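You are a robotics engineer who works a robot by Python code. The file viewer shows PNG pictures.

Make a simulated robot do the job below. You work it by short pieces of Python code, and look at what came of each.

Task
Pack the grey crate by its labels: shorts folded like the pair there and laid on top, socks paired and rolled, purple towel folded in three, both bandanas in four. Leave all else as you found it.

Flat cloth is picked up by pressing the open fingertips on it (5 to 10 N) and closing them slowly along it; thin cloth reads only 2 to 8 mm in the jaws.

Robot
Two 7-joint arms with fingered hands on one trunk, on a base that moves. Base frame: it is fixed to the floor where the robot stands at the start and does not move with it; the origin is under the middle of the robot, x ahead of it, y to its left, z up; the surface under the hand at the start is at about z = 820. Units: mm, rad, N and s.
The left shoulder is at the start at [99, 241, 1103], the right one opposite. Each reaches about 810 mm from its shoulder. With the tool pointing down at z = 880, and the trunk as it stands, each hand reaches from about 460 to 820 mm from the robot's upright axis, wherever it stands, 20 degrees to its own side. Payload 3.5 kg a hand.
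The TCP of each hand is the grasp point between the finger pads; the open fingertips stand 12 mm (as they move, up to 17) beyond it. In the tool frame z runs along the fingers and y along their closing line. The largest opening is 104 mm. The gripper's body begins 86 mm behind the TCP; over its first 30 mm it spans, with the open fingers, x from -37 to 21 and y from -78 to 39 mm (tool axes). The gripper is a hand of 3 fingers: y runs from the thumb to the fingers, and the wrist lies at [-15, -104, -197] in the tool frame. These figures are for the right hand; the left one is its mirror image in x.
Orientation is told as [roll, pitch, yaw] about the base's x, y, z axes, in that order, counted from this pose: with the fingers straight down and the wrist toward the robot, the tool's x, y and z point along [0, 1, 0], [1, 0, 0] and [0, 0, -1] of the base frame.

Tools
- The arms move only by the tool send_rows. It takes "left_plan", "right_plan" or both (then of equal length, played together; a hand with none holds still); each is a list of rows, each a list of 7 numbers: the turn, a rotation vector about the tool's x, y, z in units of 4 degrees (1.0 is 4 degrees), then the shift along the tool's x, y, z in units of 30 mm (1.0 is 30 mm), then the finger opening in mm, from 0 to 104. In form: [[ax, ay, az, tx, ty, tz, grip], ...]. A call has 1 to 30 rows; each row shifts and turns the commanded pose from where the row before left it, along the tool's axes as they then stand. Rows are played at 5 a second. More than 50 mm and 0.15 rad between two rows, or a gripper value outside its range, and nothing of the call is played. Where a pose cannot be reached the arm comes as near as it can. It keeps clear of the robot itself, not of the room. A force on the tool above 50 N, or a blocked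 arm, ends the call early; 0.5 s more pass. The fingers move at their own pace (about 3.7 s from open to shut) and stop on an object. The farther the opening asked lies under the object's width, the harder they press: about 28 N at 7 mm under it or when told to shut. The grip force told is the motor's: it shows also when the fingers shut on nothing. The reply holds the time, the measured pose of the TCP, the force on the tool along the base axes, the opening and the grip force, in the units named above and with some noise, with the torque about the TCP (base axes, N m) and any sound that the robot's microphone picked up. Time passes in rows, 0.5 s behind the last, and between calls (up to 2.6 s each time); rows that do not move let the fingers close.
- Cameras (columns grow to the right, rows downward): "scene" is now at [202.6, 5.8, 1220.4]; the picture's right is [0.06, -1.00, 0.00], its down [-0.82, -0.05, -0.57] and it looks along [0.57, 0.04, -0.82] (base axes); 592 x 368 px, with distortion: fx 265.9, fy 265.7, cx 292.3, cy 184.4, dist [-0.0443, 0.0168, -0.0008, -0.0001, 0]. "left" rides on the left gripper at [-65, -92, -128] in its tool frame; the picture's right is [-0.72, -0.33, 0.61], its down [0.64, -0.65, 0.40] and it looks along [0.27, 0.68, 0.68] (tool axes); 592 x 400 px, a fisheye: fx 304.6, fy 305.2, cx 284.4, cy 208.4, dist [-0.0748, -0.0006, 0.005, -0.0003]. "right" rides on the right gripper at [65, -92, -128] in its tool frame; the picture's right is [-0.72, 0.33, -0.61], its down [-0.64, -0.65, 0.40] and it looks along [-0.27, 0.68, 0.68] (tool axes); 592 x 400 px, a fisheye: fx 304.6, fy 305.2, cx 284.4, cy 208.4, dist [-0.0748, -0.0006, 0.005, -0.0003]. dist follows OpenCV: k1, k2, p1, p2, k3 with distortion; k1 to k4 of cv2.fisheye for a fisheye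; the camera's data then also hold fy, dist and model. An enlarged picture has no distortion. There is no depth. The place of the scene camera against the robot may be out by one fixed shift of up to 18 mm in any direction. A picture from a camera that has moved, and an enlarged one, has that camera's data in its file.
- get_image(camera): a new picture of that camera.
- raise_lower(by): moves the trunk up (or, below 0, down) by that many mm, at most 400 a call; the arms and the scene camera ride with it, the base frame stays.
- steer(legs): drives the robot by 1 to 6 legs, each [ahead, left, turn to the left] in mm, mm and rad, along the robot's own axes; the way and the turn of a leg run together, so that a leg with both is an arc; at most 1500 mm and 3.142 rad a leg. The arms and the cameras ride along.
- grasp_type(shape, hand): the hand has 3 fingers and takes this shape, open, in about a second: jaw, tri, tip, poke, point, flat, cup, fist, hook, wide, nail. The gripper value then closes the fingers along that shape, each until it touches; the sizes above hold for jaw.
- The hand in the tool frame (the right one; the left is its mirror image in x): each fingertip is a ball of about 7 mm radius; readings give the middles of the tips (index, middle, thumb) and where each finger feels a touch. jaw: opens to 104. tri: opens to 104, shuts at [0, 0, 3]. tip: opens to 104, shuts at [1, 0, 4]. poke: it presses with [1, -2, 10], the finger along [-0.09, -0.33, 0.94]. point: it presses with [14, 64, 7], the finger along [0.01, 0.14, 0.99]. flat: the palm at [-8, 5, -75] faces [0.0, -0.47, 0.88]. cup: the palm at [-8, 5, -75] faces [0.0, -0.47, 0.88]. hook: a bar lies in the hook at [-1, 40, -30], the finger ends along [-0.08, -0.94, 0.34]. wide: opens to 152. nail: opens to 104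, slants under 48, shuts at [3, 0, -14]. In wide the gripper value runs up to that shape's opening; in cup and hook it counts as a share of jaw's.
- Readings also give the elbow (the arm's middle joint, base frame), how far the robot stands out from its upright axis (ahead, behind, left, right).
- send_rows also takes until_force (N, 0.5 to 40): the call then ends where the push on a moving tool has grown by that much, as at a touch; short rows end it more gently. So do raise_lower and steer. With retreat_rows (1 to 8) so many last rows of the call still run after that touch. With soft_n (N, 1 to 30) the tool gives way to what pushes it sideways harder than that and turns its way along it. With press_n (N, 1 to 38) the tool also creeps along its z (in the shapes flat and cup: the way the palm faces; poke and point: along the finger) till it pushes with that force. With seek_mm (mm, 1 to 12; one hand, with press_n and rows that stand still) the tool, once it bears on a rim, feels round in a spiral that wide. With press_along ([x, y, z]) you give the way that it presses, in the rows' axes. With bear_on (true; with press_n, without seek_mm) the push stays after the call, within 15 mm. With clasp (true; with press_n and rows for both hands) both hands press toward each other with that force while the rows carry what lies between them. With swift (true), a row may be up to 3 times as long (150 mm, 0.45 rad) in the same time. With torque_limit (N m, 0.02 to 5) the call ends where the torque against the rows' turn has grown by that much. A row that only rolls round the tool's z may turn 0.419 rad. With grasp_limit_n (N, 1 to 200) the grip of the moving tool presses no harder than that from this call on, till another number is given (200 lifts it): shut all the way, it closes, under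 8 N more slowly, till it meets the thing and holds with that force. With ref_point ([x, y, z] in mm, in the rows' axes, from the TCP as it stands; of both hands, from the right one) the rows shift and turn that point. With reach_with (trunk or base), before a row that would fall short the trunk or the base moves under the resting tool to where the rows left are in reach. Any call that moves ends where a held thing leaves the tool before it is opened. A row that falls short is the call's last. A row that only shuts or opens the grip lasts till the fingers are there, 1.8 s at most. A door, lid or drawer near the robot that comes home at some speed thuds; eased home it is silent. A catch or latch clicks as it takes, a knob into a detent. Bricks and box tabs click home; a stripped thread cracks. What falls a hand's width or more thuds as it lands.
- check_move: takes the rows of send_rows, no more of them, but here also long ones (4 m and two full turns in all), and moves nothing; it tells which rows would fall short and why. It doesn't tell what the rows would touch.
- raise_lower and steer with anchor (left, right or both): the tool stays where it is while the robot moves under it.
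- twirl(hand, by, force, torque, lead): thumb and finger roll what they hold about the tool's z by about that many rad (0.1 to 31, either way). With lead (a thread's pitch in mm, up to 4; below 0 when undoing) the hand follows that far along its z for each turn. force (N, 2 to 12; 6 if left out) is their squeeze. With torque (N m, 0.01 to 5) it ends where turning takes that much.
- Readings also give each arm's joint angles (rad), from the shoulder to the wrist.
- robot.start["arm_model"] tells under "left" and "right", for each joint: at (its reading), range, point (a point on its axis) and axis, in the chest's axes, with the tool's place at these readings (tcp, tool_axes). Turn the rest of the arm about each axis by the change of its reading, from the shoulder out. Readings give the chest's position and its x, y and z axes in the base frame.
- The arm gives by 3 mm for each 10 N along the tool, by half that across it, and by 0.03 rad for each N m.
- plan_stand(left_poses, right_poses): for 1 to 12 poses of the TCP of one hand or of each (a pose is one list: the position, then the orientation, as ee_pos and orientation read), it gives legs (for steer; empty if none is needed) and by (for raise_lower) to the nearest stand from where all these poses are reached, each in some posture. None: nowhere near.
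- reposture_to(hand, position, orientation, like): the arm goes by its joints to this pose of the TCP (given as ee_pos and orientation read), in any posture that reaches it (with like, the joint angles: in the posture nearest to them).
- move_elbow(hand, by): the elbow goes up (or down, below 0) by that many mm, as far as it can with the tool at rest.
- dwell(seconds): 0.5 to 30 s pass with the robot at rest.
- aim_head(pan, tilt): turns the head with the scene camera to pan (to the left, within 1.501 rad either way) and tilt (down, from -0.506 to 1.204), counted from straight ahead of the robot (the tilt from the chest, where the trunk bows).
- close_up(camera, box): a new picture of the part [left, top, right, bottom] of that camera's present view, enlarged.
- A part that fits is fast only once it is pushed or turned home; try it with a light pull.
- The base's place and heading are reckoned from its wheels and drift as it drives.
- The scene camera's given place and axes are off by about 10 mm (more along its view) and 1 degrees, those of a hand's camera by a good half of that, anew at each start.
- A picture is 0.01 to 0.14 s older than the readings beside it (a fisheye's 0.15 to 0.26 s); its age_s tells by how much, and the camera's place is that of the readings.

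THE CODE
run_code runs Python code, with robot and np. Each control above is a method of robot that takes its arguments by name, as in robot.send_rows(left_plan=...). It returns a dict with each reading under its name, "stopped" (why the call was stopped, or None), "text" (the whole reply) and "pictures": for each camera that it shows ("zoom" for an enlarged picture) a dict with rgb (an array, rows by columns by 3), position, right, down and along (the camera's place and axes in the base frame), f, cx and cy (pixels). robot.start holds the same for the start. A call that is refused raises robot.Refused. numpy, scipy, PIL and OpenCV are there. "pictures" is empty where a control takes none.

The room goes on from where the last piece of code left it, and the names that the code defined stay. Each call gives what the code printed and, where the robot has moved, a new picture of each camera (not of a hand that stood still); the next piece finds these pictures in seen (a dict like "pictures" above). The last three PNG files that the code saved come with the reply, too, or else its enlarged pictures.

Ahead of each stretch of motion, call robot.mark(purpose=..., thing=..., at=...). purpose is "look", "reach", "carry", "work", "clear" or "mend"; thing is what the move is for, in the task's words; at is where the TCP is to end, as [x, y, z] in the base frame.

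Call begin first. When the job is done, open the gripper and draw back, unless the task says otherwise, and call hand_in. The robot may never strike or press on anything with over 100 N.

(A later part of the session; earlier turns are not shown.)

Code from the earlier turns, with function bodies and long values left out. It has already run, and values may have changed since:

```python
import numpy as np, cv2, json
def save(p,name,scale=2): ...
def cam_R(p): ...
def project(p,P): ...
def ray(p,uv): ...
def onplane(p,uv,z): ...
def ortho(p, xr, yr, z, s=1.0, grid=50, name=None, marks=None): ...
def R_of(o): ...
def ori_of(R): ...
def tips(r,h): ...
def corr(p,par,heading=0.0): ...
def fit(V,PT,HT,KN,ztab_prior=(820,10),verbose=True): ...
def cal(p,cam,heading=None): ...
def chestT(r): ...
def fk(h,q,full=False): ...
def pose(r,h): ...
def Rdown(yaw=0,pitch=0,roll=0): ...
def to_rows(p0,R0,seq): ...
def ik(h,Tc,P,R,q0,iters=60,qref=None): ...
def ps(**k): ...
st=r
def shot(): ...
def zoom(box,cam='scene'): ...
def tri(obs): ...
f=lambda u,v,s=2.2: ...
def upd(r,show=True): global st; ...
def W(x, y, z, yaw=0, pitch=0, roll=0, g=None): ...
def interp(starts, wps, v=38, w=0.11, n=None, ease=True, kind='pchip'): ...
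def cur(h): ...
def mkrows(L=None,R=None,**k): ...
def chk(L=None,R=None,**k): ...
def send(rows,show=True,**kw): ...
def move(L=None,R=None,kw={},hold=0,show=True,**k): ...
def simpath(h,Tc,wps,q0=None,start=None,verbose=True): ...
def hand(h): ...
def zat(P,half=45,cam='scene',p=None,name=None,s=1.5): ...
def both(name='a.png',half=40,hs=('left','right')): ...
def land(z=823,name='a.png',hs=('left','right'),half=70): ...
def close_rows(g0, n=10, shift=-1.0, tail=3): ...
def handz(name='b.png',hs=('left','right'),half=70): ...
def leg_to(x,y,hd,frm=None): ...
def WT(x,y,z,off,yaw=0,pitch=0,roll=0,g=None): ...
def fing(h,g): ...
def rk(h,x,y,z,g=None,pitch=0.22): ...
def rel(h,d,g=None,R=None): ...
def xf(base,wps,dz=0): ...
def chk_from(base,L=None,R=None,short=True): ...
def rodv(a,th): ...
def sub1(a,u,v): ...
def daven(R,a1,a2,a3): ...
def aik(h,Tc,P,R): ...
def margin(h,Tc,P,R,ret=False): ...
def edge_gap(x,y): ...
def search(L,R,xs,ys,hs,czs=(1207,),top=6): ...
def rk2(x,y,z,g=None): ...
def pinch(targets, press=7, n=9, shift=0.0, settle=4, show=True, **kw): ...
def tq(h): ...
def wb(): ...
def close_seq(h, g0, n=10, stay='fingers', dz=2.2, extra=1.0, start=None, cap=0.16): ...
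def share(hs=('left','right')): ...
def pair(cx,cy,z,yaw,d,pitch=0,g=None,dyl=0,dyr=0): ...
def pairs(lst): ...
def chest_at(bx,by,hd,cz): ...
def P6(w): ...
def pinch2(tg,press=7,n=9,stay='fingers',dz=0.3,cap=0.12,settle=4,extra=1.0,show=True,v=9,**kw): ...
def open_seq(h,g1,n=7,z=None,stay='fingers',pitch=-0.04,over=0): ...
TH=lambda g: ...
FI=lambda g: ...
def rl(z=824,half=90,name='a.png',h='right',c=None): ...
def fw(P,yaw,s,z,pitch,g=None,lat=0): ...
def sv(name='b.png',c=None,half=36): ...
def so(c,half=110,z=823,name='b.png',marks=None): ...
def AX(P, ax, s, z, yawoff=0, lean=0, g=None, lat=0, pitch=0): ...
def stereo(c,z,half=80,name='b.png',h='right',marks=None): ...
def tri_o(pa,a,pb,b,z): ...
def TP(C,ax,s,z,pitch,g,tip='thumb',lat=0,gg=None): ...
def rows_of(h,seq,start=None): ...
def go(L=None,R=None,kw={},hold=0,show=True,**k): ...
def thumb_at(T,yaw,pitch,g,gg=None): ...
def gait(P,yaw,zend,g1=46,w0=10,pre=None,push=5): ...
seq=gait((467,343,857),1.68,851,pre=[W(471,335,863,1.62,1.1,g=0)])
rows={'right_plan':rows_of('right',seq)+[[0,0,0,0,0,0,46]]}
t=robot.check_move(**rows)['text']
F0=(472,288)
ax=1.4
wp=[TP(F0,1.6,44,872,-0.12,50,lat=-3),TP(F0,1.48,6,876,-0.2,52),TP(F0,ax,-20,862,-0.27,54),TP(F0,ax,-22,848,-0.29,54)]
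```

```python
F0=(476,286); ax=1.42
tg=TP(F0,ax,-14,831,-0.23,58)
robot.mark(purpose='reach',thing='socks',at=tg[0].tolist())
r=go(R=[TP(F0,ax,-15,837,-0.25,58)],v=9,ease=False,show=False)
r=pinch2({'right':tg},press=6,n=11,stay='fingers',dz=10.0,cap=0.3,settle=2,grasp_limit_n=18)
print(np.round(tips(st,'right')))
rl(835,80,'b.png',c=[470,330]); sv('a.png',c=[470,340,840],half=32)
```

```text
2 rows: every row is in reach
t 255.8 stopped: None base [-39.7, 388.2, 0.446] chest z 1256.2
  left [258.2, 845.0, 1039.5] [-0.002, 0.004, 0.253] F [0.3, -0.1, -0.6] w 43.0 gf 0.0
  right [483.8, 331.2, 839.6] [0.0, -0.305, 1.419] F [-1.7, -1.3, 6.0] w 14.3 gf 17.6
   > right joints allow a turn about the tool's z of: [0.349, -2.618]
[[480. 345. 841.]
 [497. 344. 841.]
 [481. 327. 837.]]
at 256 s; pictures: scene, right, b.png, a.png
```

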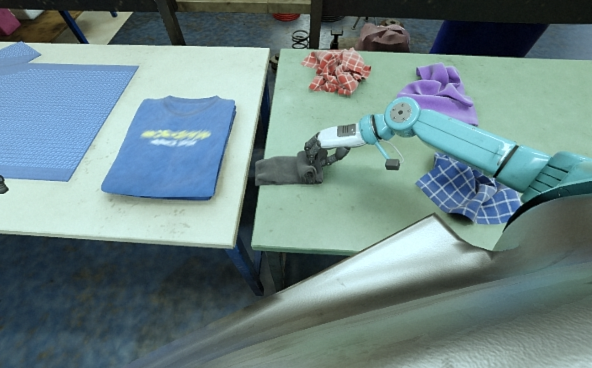

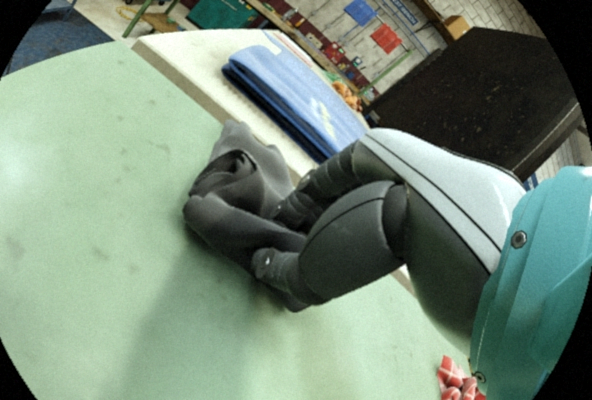

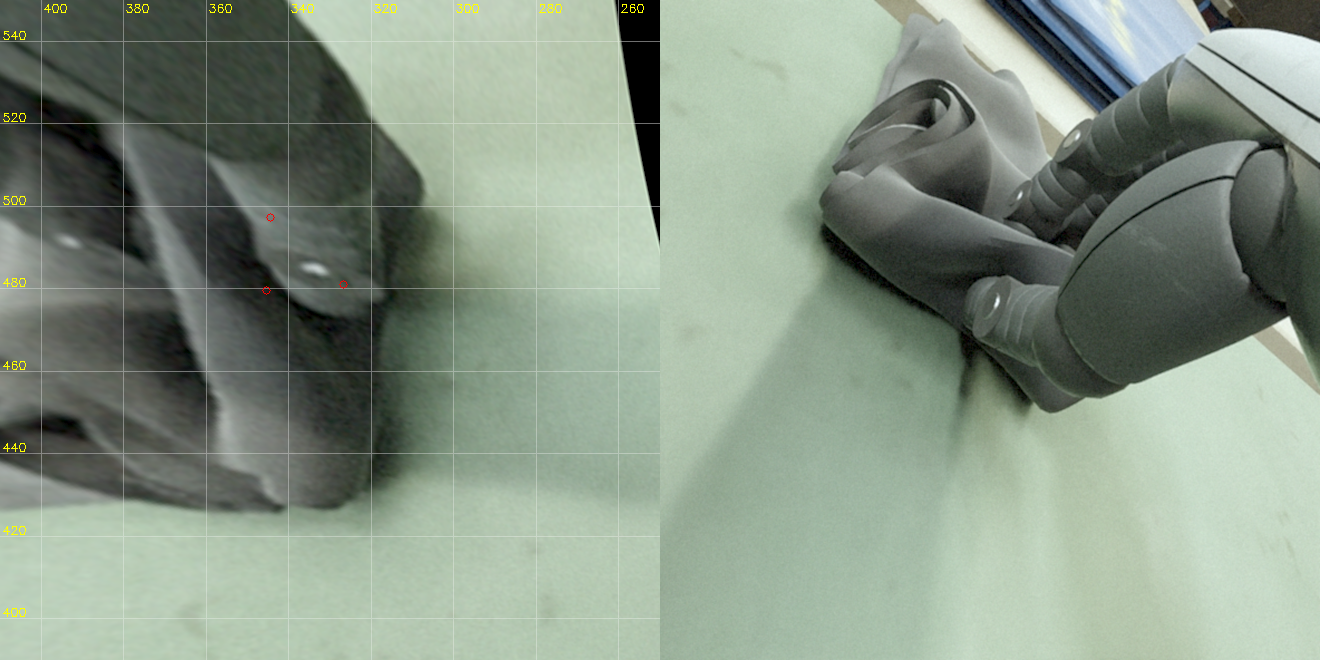

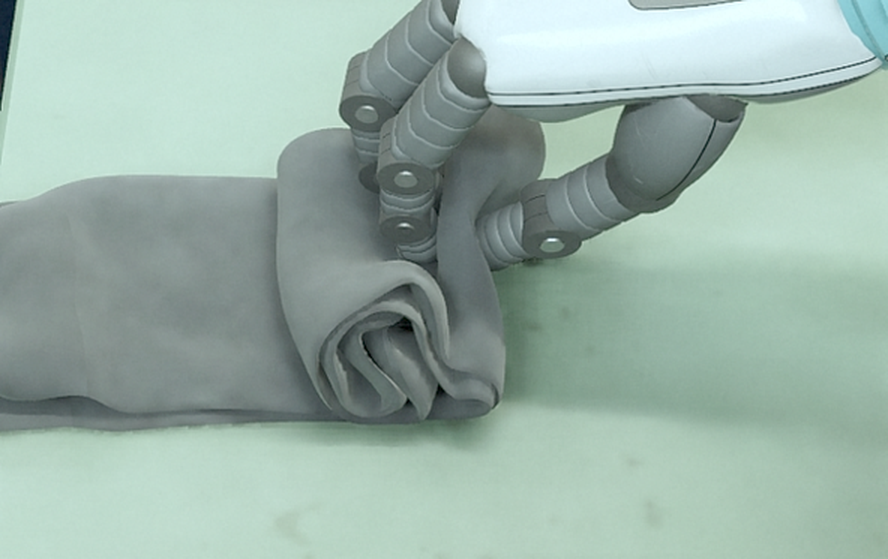

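```python
print(st['clock'],st['right_ee_pos'],st['right_width'])
wp=[W(487,298,866,1.46,-0.1,g=0),W(483,322,892,1.58,0.55),W(477,358,873,1.72,1.14)]
robot.mark(purpose='work',thing='socks',at=wp[-1][0].tolist())
r=go(R=wp,w=0.13,v=18,hold=1)
print(np.round(tips(st,'right')))
rl(835,100,'b.png',c=[470,370]); sv('a.png',c=[470,370,845],half=34)
```

```text
255.8 [483.8, 331.2, 839.6] 14.3
14 rows: every row is in reach
t 259.1 stopped: None base [-39.7, 388.2, 0.446] chest z 1256.2
  left [258.6, 845.1, 1039.3] [-0.002, 0.004, 0.251] F [0.4, -0.1, -0.5] w 43.0 gf 0.1
  right [476.2, 358.0, 870.4] [0.012, 1.145, 1.731] F [0.4, -3.4, 1.3] w 9.1 gf 18.6
   > right joints allow a turn about the tool's z of: [2.094, -0.698]
[[471. 359. 859.]
 [487. 362. 858.]
 [475. 353. 876.]]
at 260 s; pictures: scene, right, b.png, a.png
```

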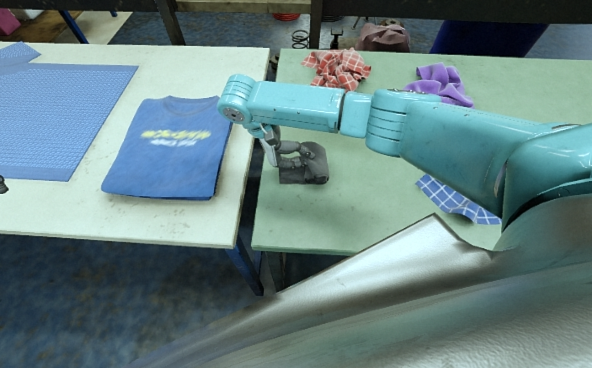

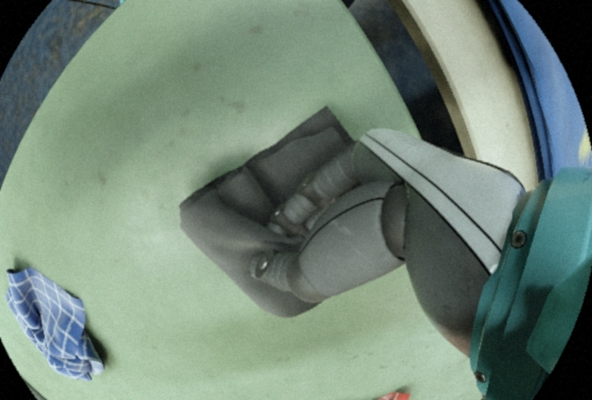

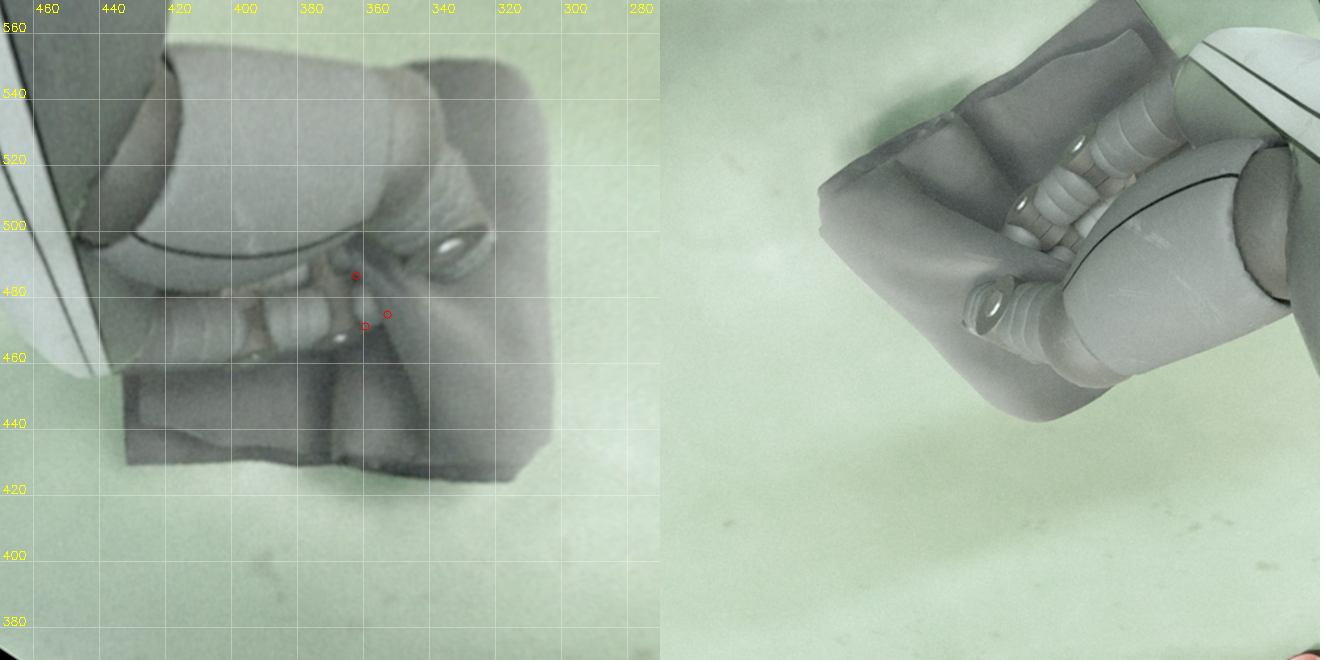

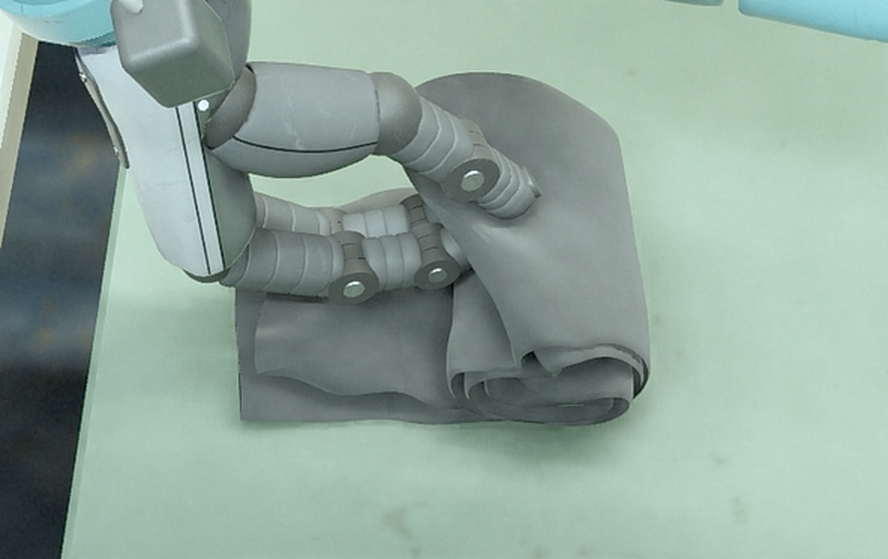

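```python
sv('a.png',c=[440,345,840],half=16)
z=zat([430,345,840],50,cam='right'); save((255*(z['rgb']/255.)**0.55).astype(np.uint8),'b.png',1.3)
```

```text
at 260 s; pictures: a.png, b.png
```

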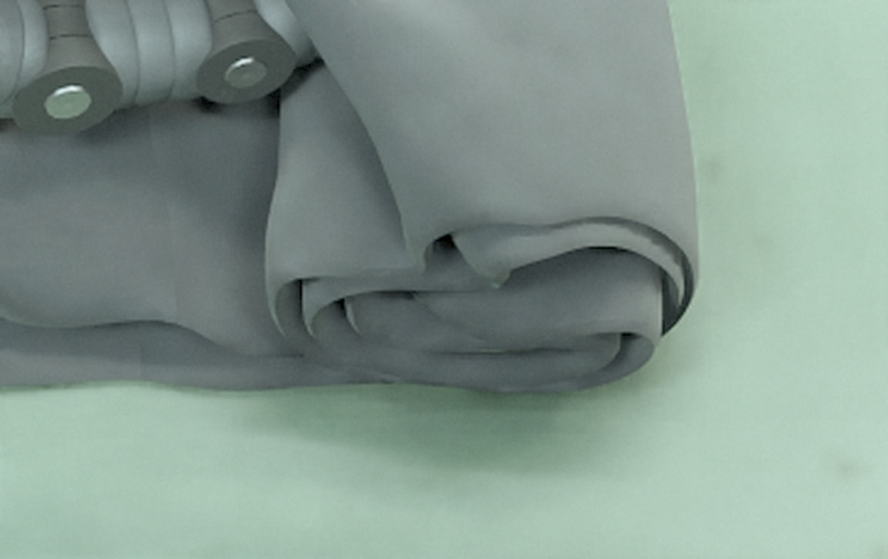

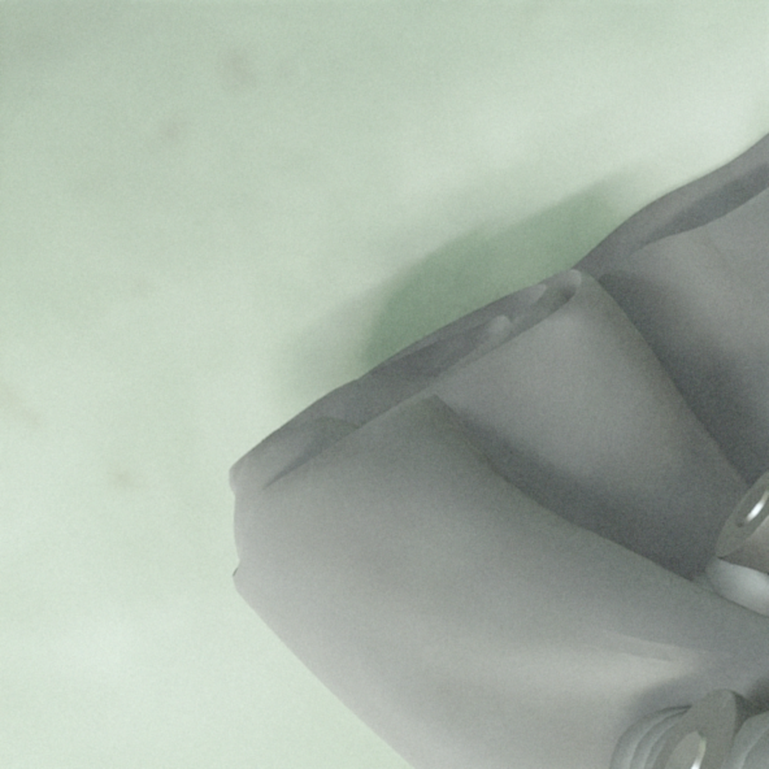

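```python
seq=gait((473,384,862),1.66,853,pre=[W(475,367,871,1.71,1.14,g=0),W(474,377,868,1.68,1.08,g=0)],push=3)
for P,R,g in seq: print(np.round(P+R@np.array([0,max(g,10)/2+7,4])),end=' ')
rows={'right_plan':rows_of('right',seq)+[[0,0,0,0,0,0,46]]}
t=robot.check_move(**rows)['text']; print(t.split('\n')[0]); assert 'every' in t
robot.mark(purpose='work',thing='socks',at=seq[-1][0].tolist())
r=send(rows)
print(np.round(tips(st,'right')))
zz,hp=stereo([475,370],835,90,'b.png',marks=tips(st,'right')); sv('a.png',c=[470,375,840],half=32)
```

```text
[475. 368. 858.] [474. 379. 856.] [473. 387. 850.] [472. 392. 845.] [472. 397. 841.] [471. 403. 838.] [471. 410. 838.] [470. 416. 838.] [470. 423. 841.] [469. 429. 845.] [469. 434. 851.] [468. 438. 858.] every row is in reach
t 262.6 stopped: None base [-39.7, 388.2, 0.446] chest z 1256.2
  left [258.5, 845.0, 1039.3] [-0.002, 0.004, 0.253] F [0.3, 0.0, -0.5] w 43.0 gf 0.0
  right [470.8, 408.3, 858.4] [-0.003, -0.099, 1.662] F [0.2, -0.7, 1.0] w 47.2 gf 0.1
   > right joints allow a turn about the tool's z of: [2.793, -2.443]
[[462. 437. 857.]
 [479. 439. 858.]
 [475. 376. 852.]]
at 265 s; pictures: scene, right, b.png, a.png
```

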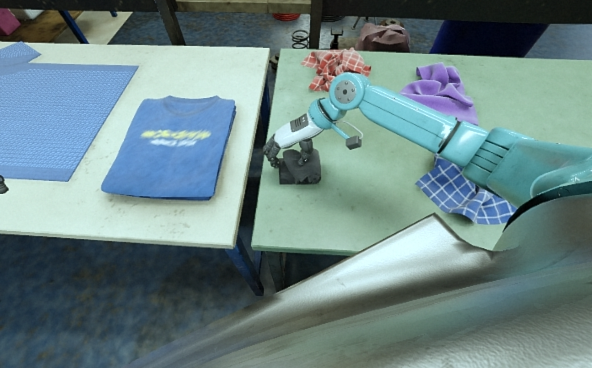

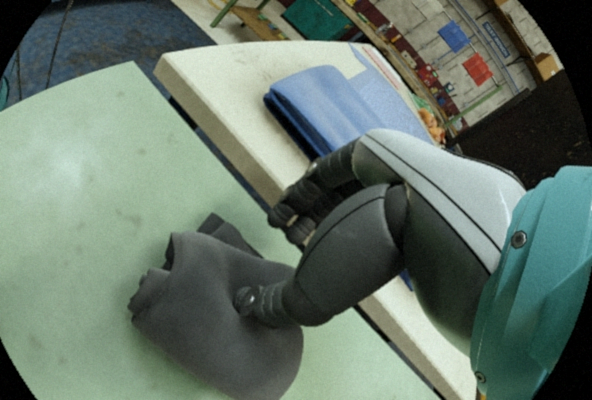

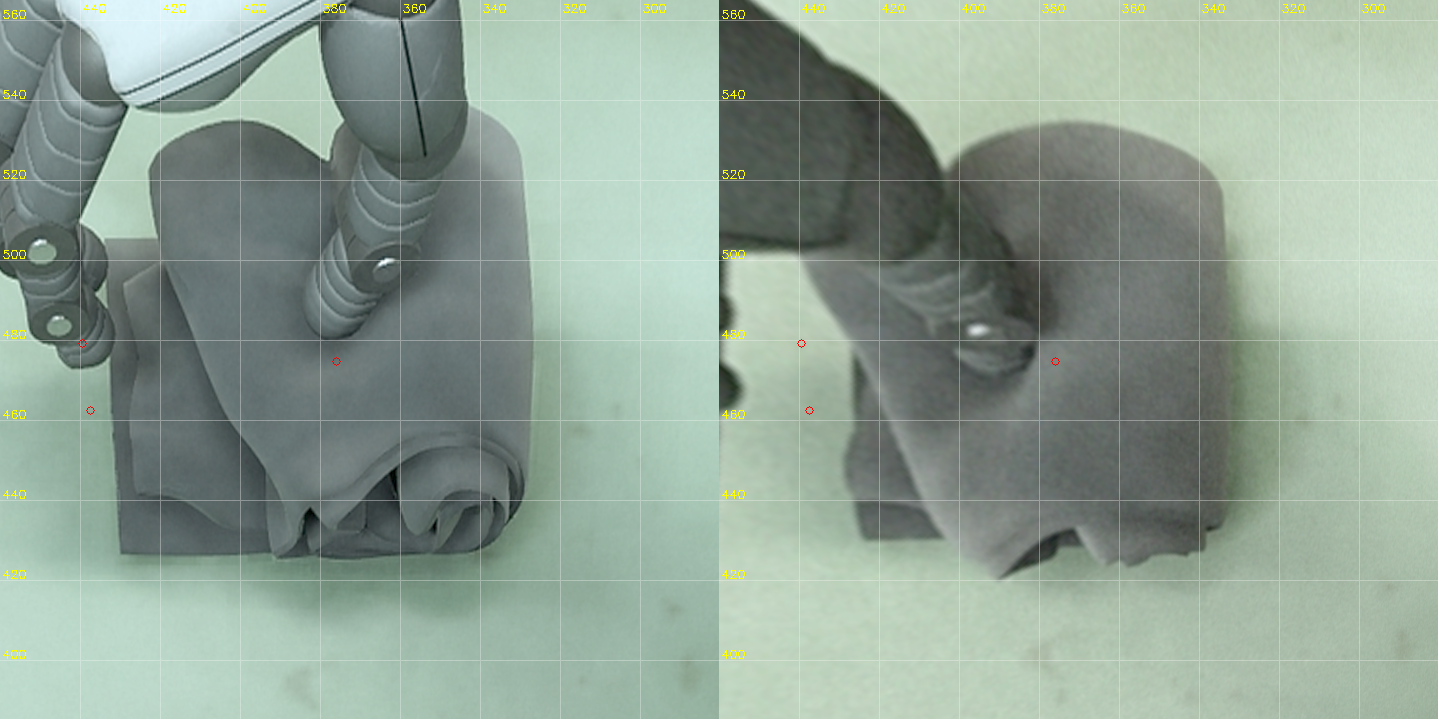

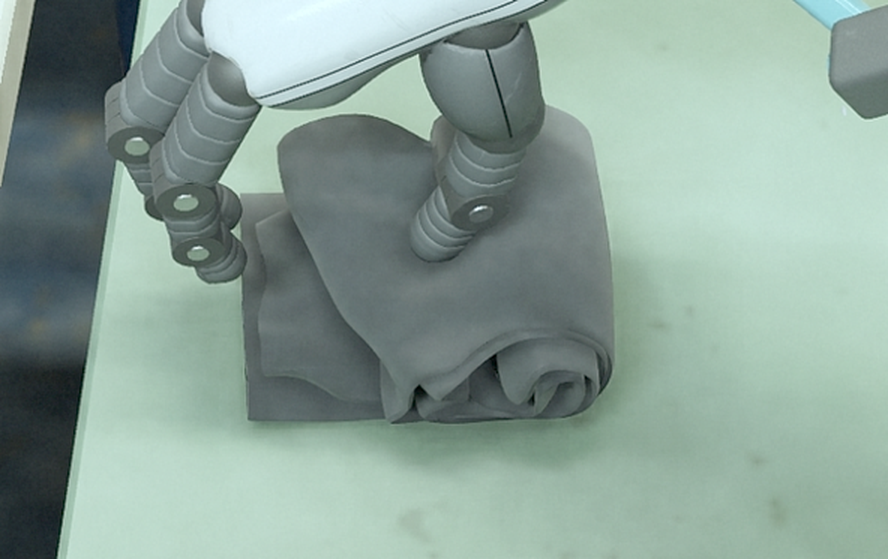

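```python
F0=(479,330); ax=1.6
wp=[TP(F0,1.65,42,874,-0.08,56,lat=3),TP(F0,1.62,8,878,-0.08,78),TP(F0,ax,-14,866,-0.08,92),TP(F0,ax,-15,848,-0.08,94)]
robot.mark(purpose='reach',thing='socks',at=wp[-1][0].tolist())
r=go(R=wp,v=14,hold=1)
print(np.round(tips(st,'right')))
zz,hp=stereo([475,370],835,90,'b.png',marks=tips(st,'right')); sv('a.png',c=[470,375,840],half=32)
```

```text
7 rows: every row is in reach
t 266.9 stopped: None base [-39.7, 388.2, 0.446] chest z 1256.2
  left [258.5, 845.1, 1039.4] [-0.002, 0.004, 0.253] F [0.4, -0.2, -0.6] w 43.0 gf 0.0
  right [477.6, 369.8, 854.6] [0.002, -0.087, 1.606] F [-0.2, 0.1, 1.6] w 93.4 gf 0.1
   > right joints allow a turn about the tool's z of: [2.793, -2.443]
[[470. 423. 855.]
 [487. 424. 855.]
 [480. 314. 847.]]
at 267 s; pictures: scene, right, b.png, a.png
```

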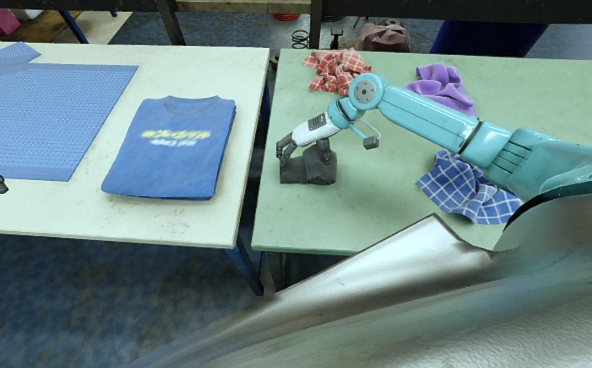

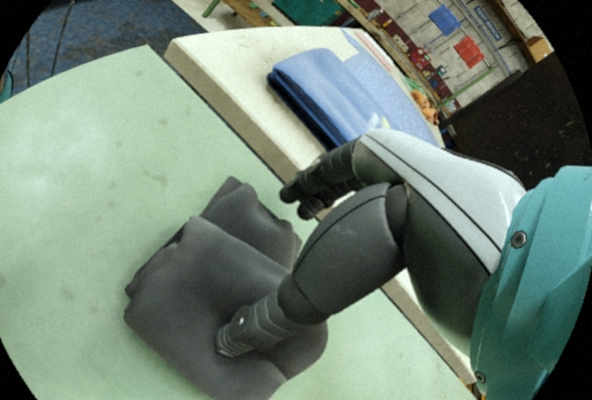

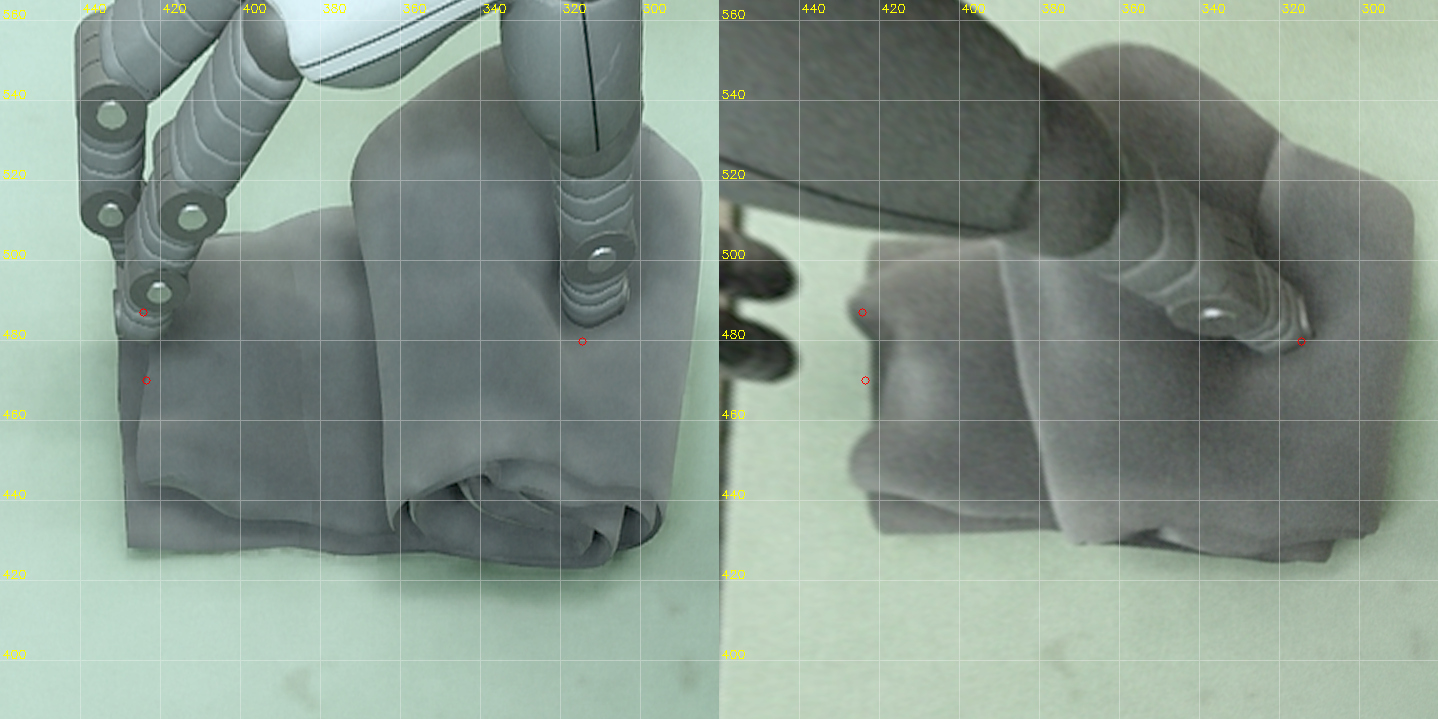

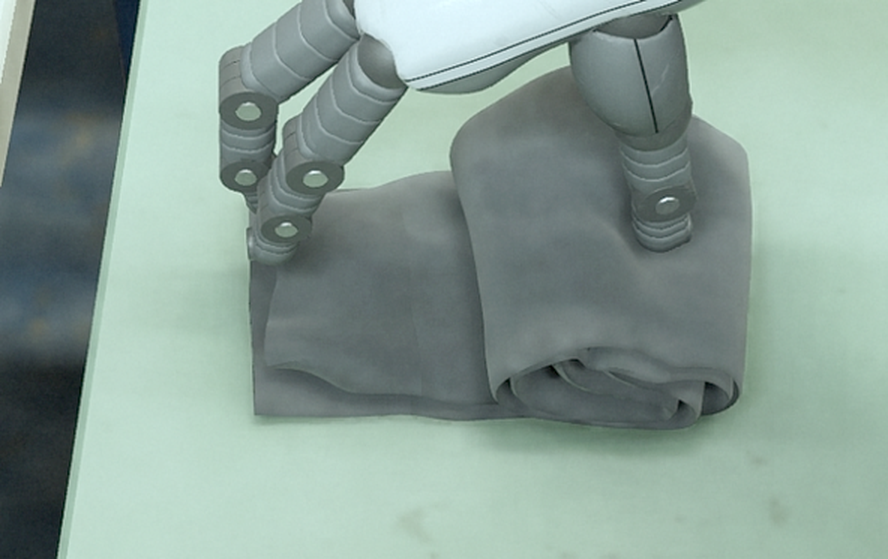

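```python
F0=(476,288); ax=1.56
wp=[TP(F0,1.6,28,872,-0.12,86,lat=-3),TP(F0,1.58,16,890,-0.2,74),TP(F0,ax,-18,884,-0.3,62),TP(F0,ax,-22,864,-0.36,60)]
robot.mark(purpose='mend',thing='socks',at=wp[-1][0].tolist())
r=go(R=wp,v=18,hold=1)
print(np.round(tips(st,'right')))
zz,hp=stereo([475,340],835,100,'b.png',marks=tips(st,'right')); sv('a.png',c=[470,350,840],half=34)
```

```text
8 rows: every row is in reach
t 269.4 stopped: None base [-39.7, 388.2, 0.446] chest z 1256.2
  left [258.5, 845.0, 1039.4] [-0.002, 0.004, 0.253] F [0.4, -0.2, -0.2] w 43.0 gf 0.1
  right [476.0, 301.0, 879.4] [0.002, -0.358, 1.555] F [-0.9, -0.3, -0.3] w 58.8 gf 0.1
   > right joints allow a turn about the tool's z of: [0.524, -2.443]
[[471. 337. 889.]
 [488. 336. 888.]
 [475. 268. 864.]]
at 269 s; pictures: scene, right, b.png, a.png
```

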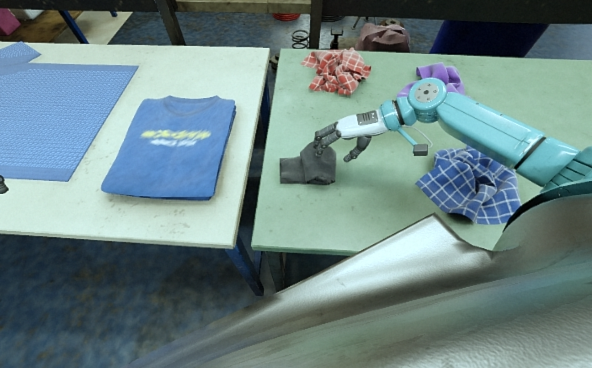

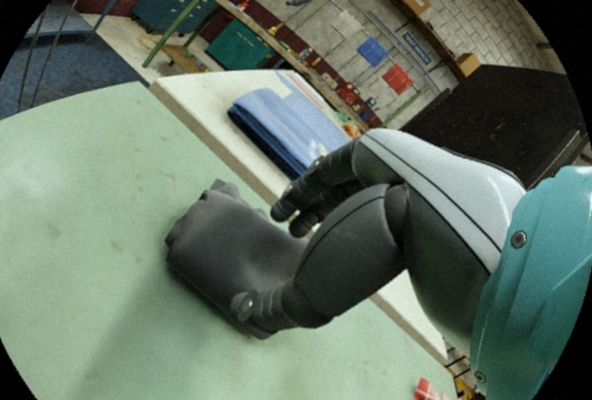

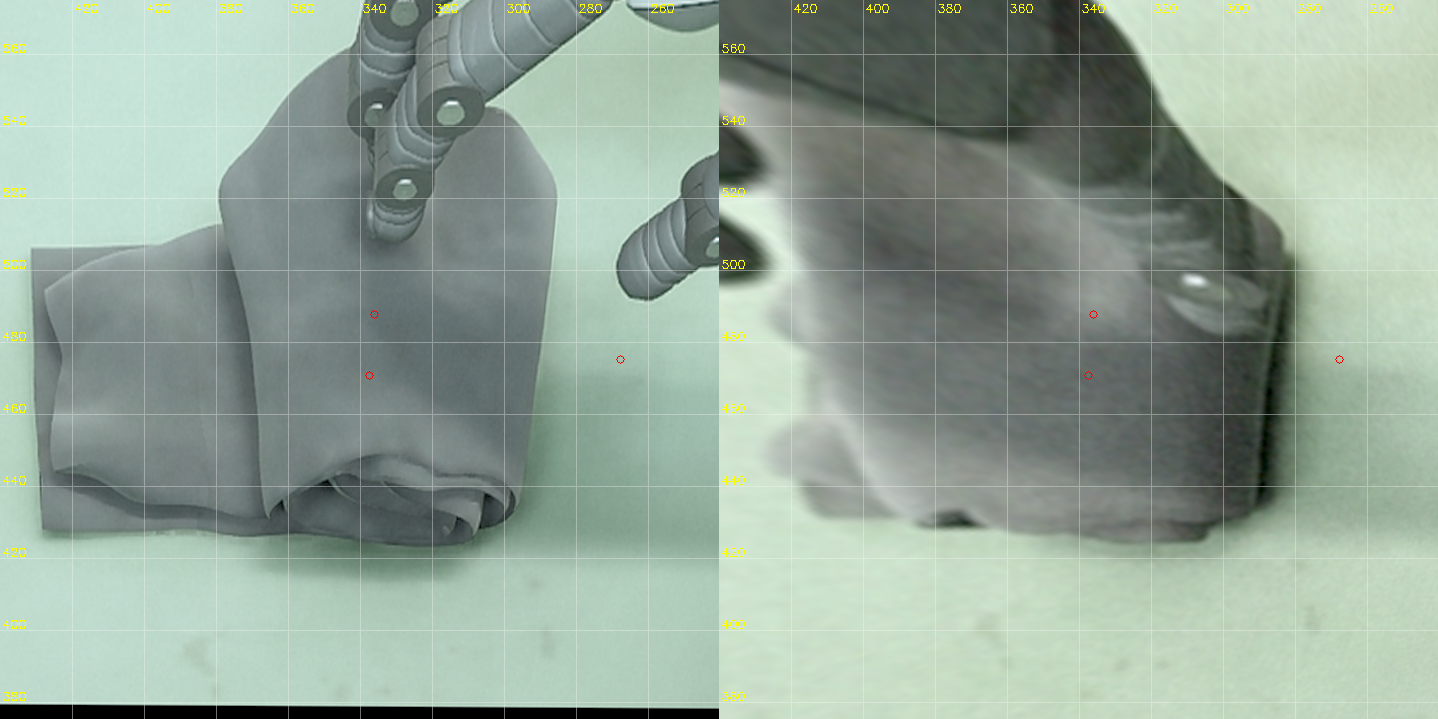

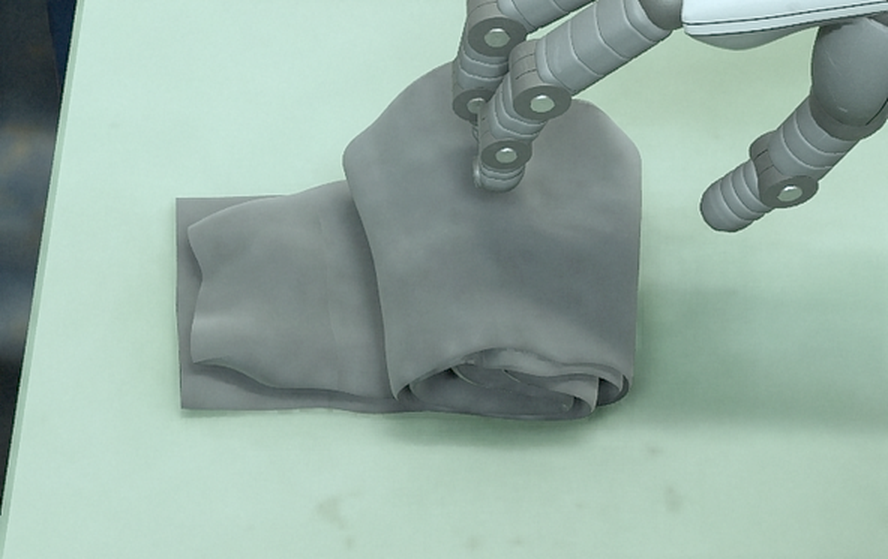

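```python
F0=(472,291); ax=1.54
tg=TP(F0,ax,-14,831,-0.22,62)
robot.mark(purpose='reach',thing='socks',at=tg[0].tolist())
r=go(R=[TP(F0,ax,-16,848,-0.33,62),TP(F0,ax,-15,837,-0.27,62)],v=12,ease=False,show=False)
r=pinch2({'right':tg},press=6,n=11,stay='fingers',dz=10.0,cap=0.3,settle=2,grasp_limit_n=18)
print(np.round(tips(st,'right')))
rl(835,80,'b.png',c=[470,345]); sv('a.png',c=[470,360,840],half=32)
```

```text
3 rows: every row is in reach
t 274.4 stopped: None base [-39.7, 388.2, 0.446] chest z 1255.8
  left [258.1, 845.0, 1039.5] [-0.002, 0.004, 0.253] F [0.3, 0.1, -0.4] w 43.0 gf 0.0
  right [474.7, 340.6, 840.6] [-0.003, -0.298, 1.545] F [-0.7, -2.0, 6.7] w 22.4 gf 17.6
   > right joints allow a turn about the tool's z of: [2.967, -2.443]
[[469. 360. 842.]
 [487. 360. 843.]
 [473. 333. 838.]]
at 276 s; pictures: scene, right, b.png, a.png
```

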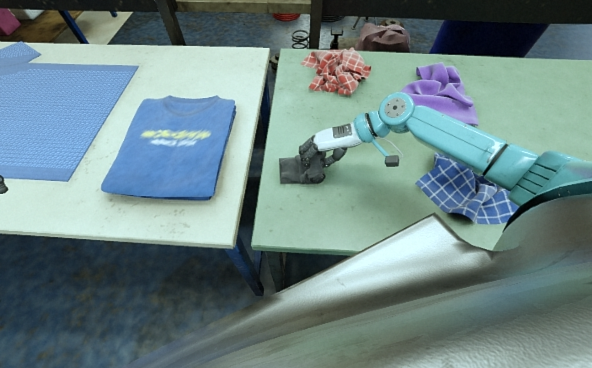

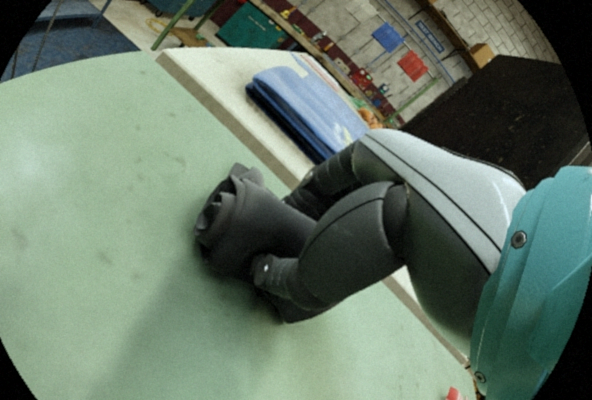

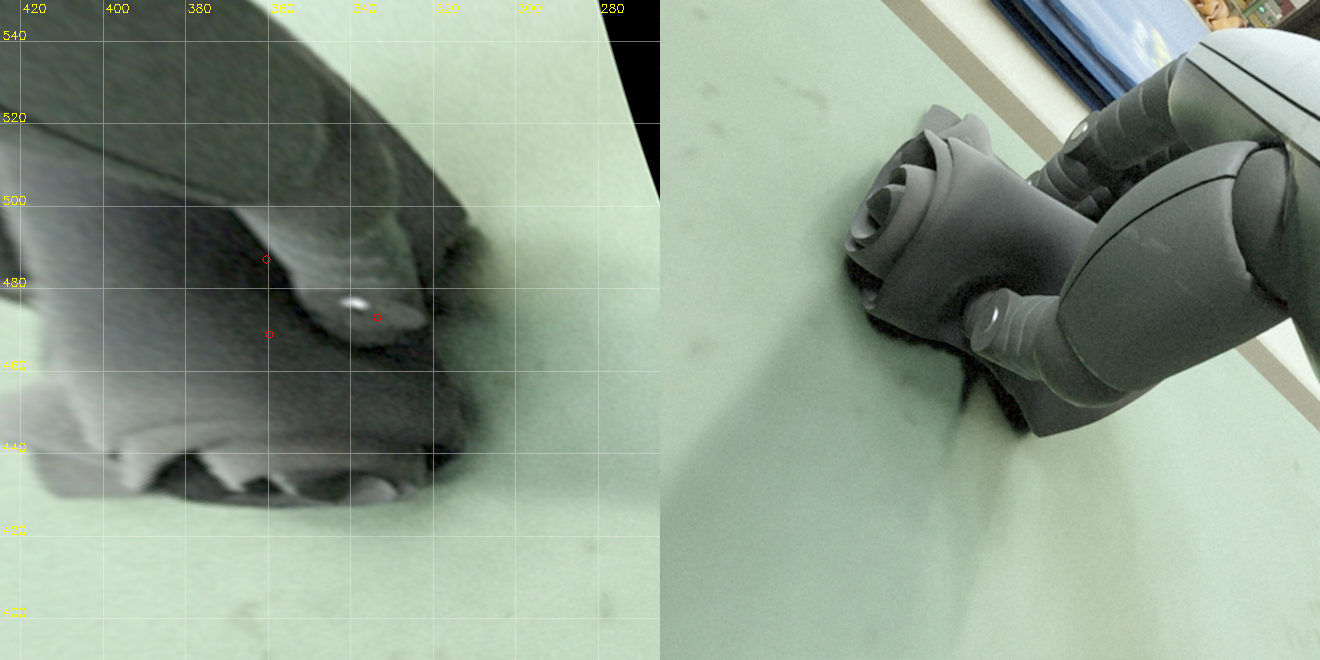

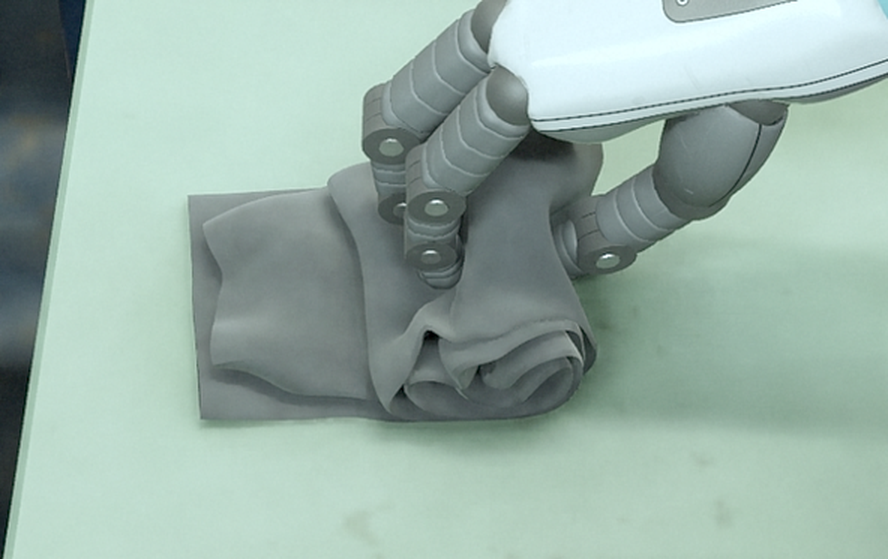

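```python
wp=[W(475,336,862,1.55,0.0,g=0),W(475,350,878,1.56,0.6),W(475,372,868,1.57,1.2)]
robot.mark(purpose='work',thing='socks',at=wp[-1][0].tolist())
r=go(R=wp,w=0.13,v=18,hold=1)
print(np.round(tips(st,'right')))
rl(835,100,'b.png',c=[470,370]); sv('a.png',c=[465,370,845],half=26)
```

```text
13 rows: every row is in reach
t 279.5 stopped: None base [-39.7, 388.1, 0.446] chest z 1256.9
  left [258.5, 844.9, 1039.5] [-0.002, 0.004, 0.253] F [0.0, -0.3, -0.1] w 43.0 gf 0.2
  right [473.7, 372.1, 864.9] [-0.002, 1.197, 1.567] F [0.8, -3.1, 1.2] w 16.4 gf 17.8
   > right joints allow a turn about the tool's z of: [1.92, -0.349]
[[468. 374. 851.]
 [484. 375. 849.]
 [474. 366. 874.]]
at 279 s; pictures: scene, right, b.png, a.png
```

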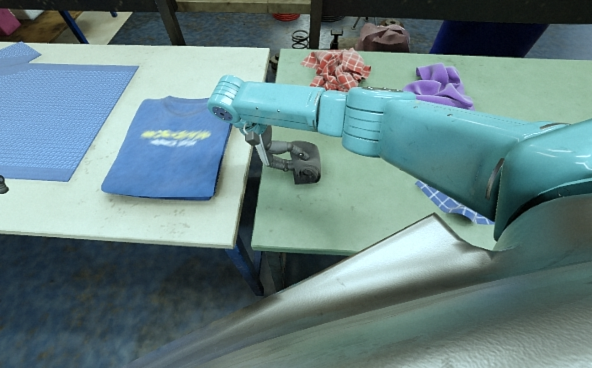

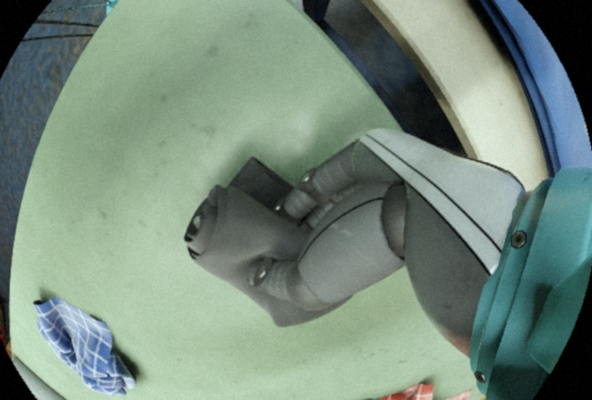

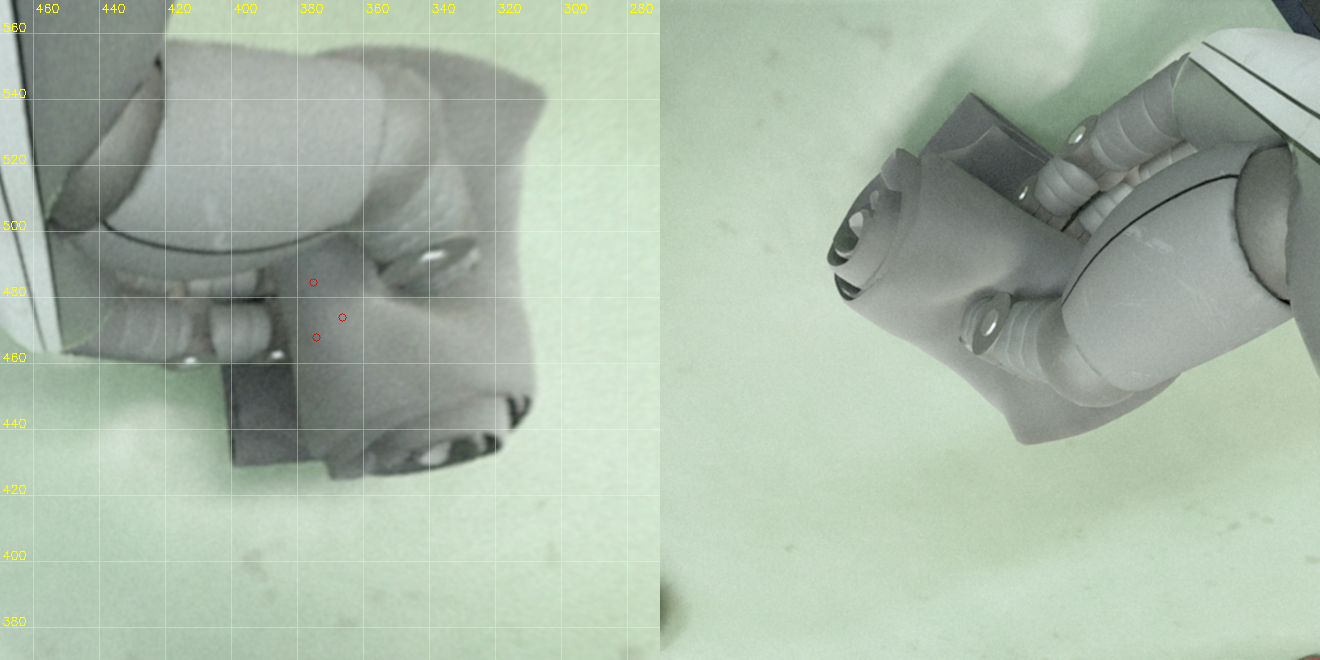

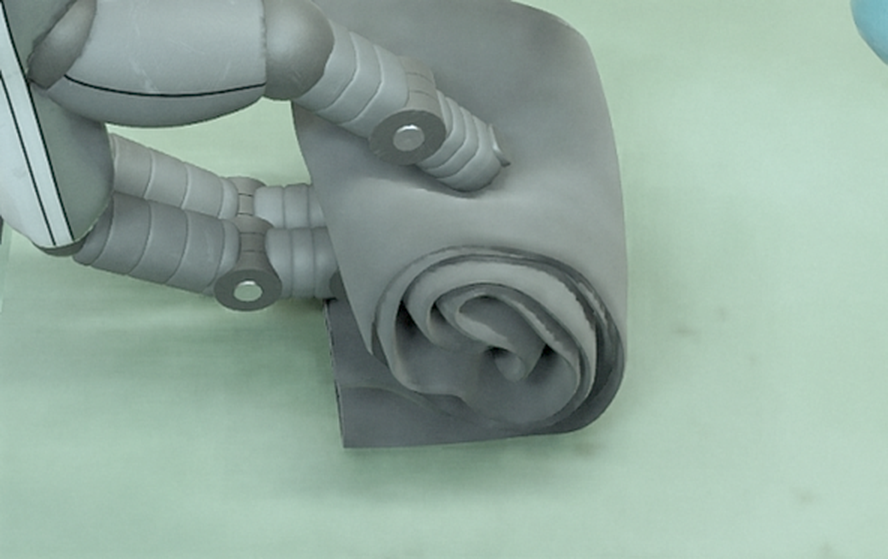

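```python
Rp=[W(700,-1195,990,-0.06,0.9),W(690,-1195,900,-0.06,1.15),W(630,-1195,865,-0.06,1.2),W(665,-1195,858,-0.06,-0.1),W(640,-1195,980,-0.06,0)]
print(search(None,Rp,np.arange(-80,101,30),np.arange(-1100,-799,50),np.arange(-0.4,0.21,0.17),czs=(1256,),top=12))
for b in [(20,-960,-0.06),(50,-960,-0.06),(50,-1000,-0.06),(20,-900,-0.2)]:
    Tc=chest_at(*b,1256); print(b,[round(float(margin('right',Tc,P,R)),2) for P,R,g in Rp])
```

```text
[(-0.88, 100, -1000, 0.11, 1256), (-0.89, 100, -950, 0.11, 1256), (-0.93, 100, -900, 0.11, 1256), (-1.02, 100, -850, 0.11, 1256), (-1.13, 100, -800, 0.11, 1256), (-1.17, 70, -1000, 0.11, 1256), (-1.18, 70, -950, 0.11, 1256), (-1.2, 70, -1050, 0.11, 1256), (-1.22, 70, -900, 0.11, 1256), (-1.26, 70, -1100, 0.11, 1256), (-1.28, 100, -950, -0.06, 1256), (-1.28, 100, -1000, -0.06, 1256)]
(20, -960, -0.06) [-1.49, -2.05, -1.66, 0.58, 0.97]
(50, -960, -0.06) [-1.19, -1.76, -1.38, 0.85, 0.94]
(50, -1000, -0.06) [-1.2, -1.76, -1.38, 0.84, 0.9]
(20, -900, -0.2) [-1.87, -2.42, -2.02, 0.24, 0.65]
at 279 s; pictures: none, as the robot has not moved
```

```python
seq=gait((474,398,860),1.57,856,w0=16,g1=50,pre=[W(474,380,866,1.57,1.2,g=0),W(474,390,864,1.57,1.12,g=0)],push=6)
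for P,R,g in seq: print(np.round(P+R@np.array([0,max(g,16)/2+7,4])),end=' ')
rows={'right_plan':rows_of('right',seq)+[[0,0,0,0,0,0,50]]}
t=robot.check_move(**rows)['text']; print(t.split('\n')[0]); assert 'every' in t
robot.mark(purpose='work',thing='socks',at=seq[-1][0].tolist())
r=send(rows)
print(np.round(tips(st,'right')))
zz,hp=stereo([475,390],835,90,'b.png',marks=tips(st,'right')); sv('a.png',c=[470,395,840],half=30)
```

```text
[474. 382. 851.] [474. 393. 849.] [474. 403. 845.] [474. 409. 842.] [474. 415. 840.] [474. 422. 837.] [474. 430. 838.] [474. 437. 839.] [474. 443. 842.] [474. 449. 847.] [474. 454. 854.] [474. 458. 861.] every row is in reach
t 283.1 stopped: None base [-39.7, 388.2, 0.446] chest z 1255.9
  left [258.5, 845.0, 1039.3] [-0.002, 0.004, 0.253] F [0.3, 0.0, 0.0] w 43.0 gf 0.1
  right [474.8, 426.1, 861.7] [0.007, -0.093, 1.573] F [0.1, -0.7, 0.9] w 49.7 gf 0.0
   > right joints allow a turn about the tool's z of: [2.618, -2.618]
[[469. 458. 861.]
 [486. 458. 861.]
 [475. 393. 856.]]
at 283 s; pictures: scene, right, b.png, a.png
```

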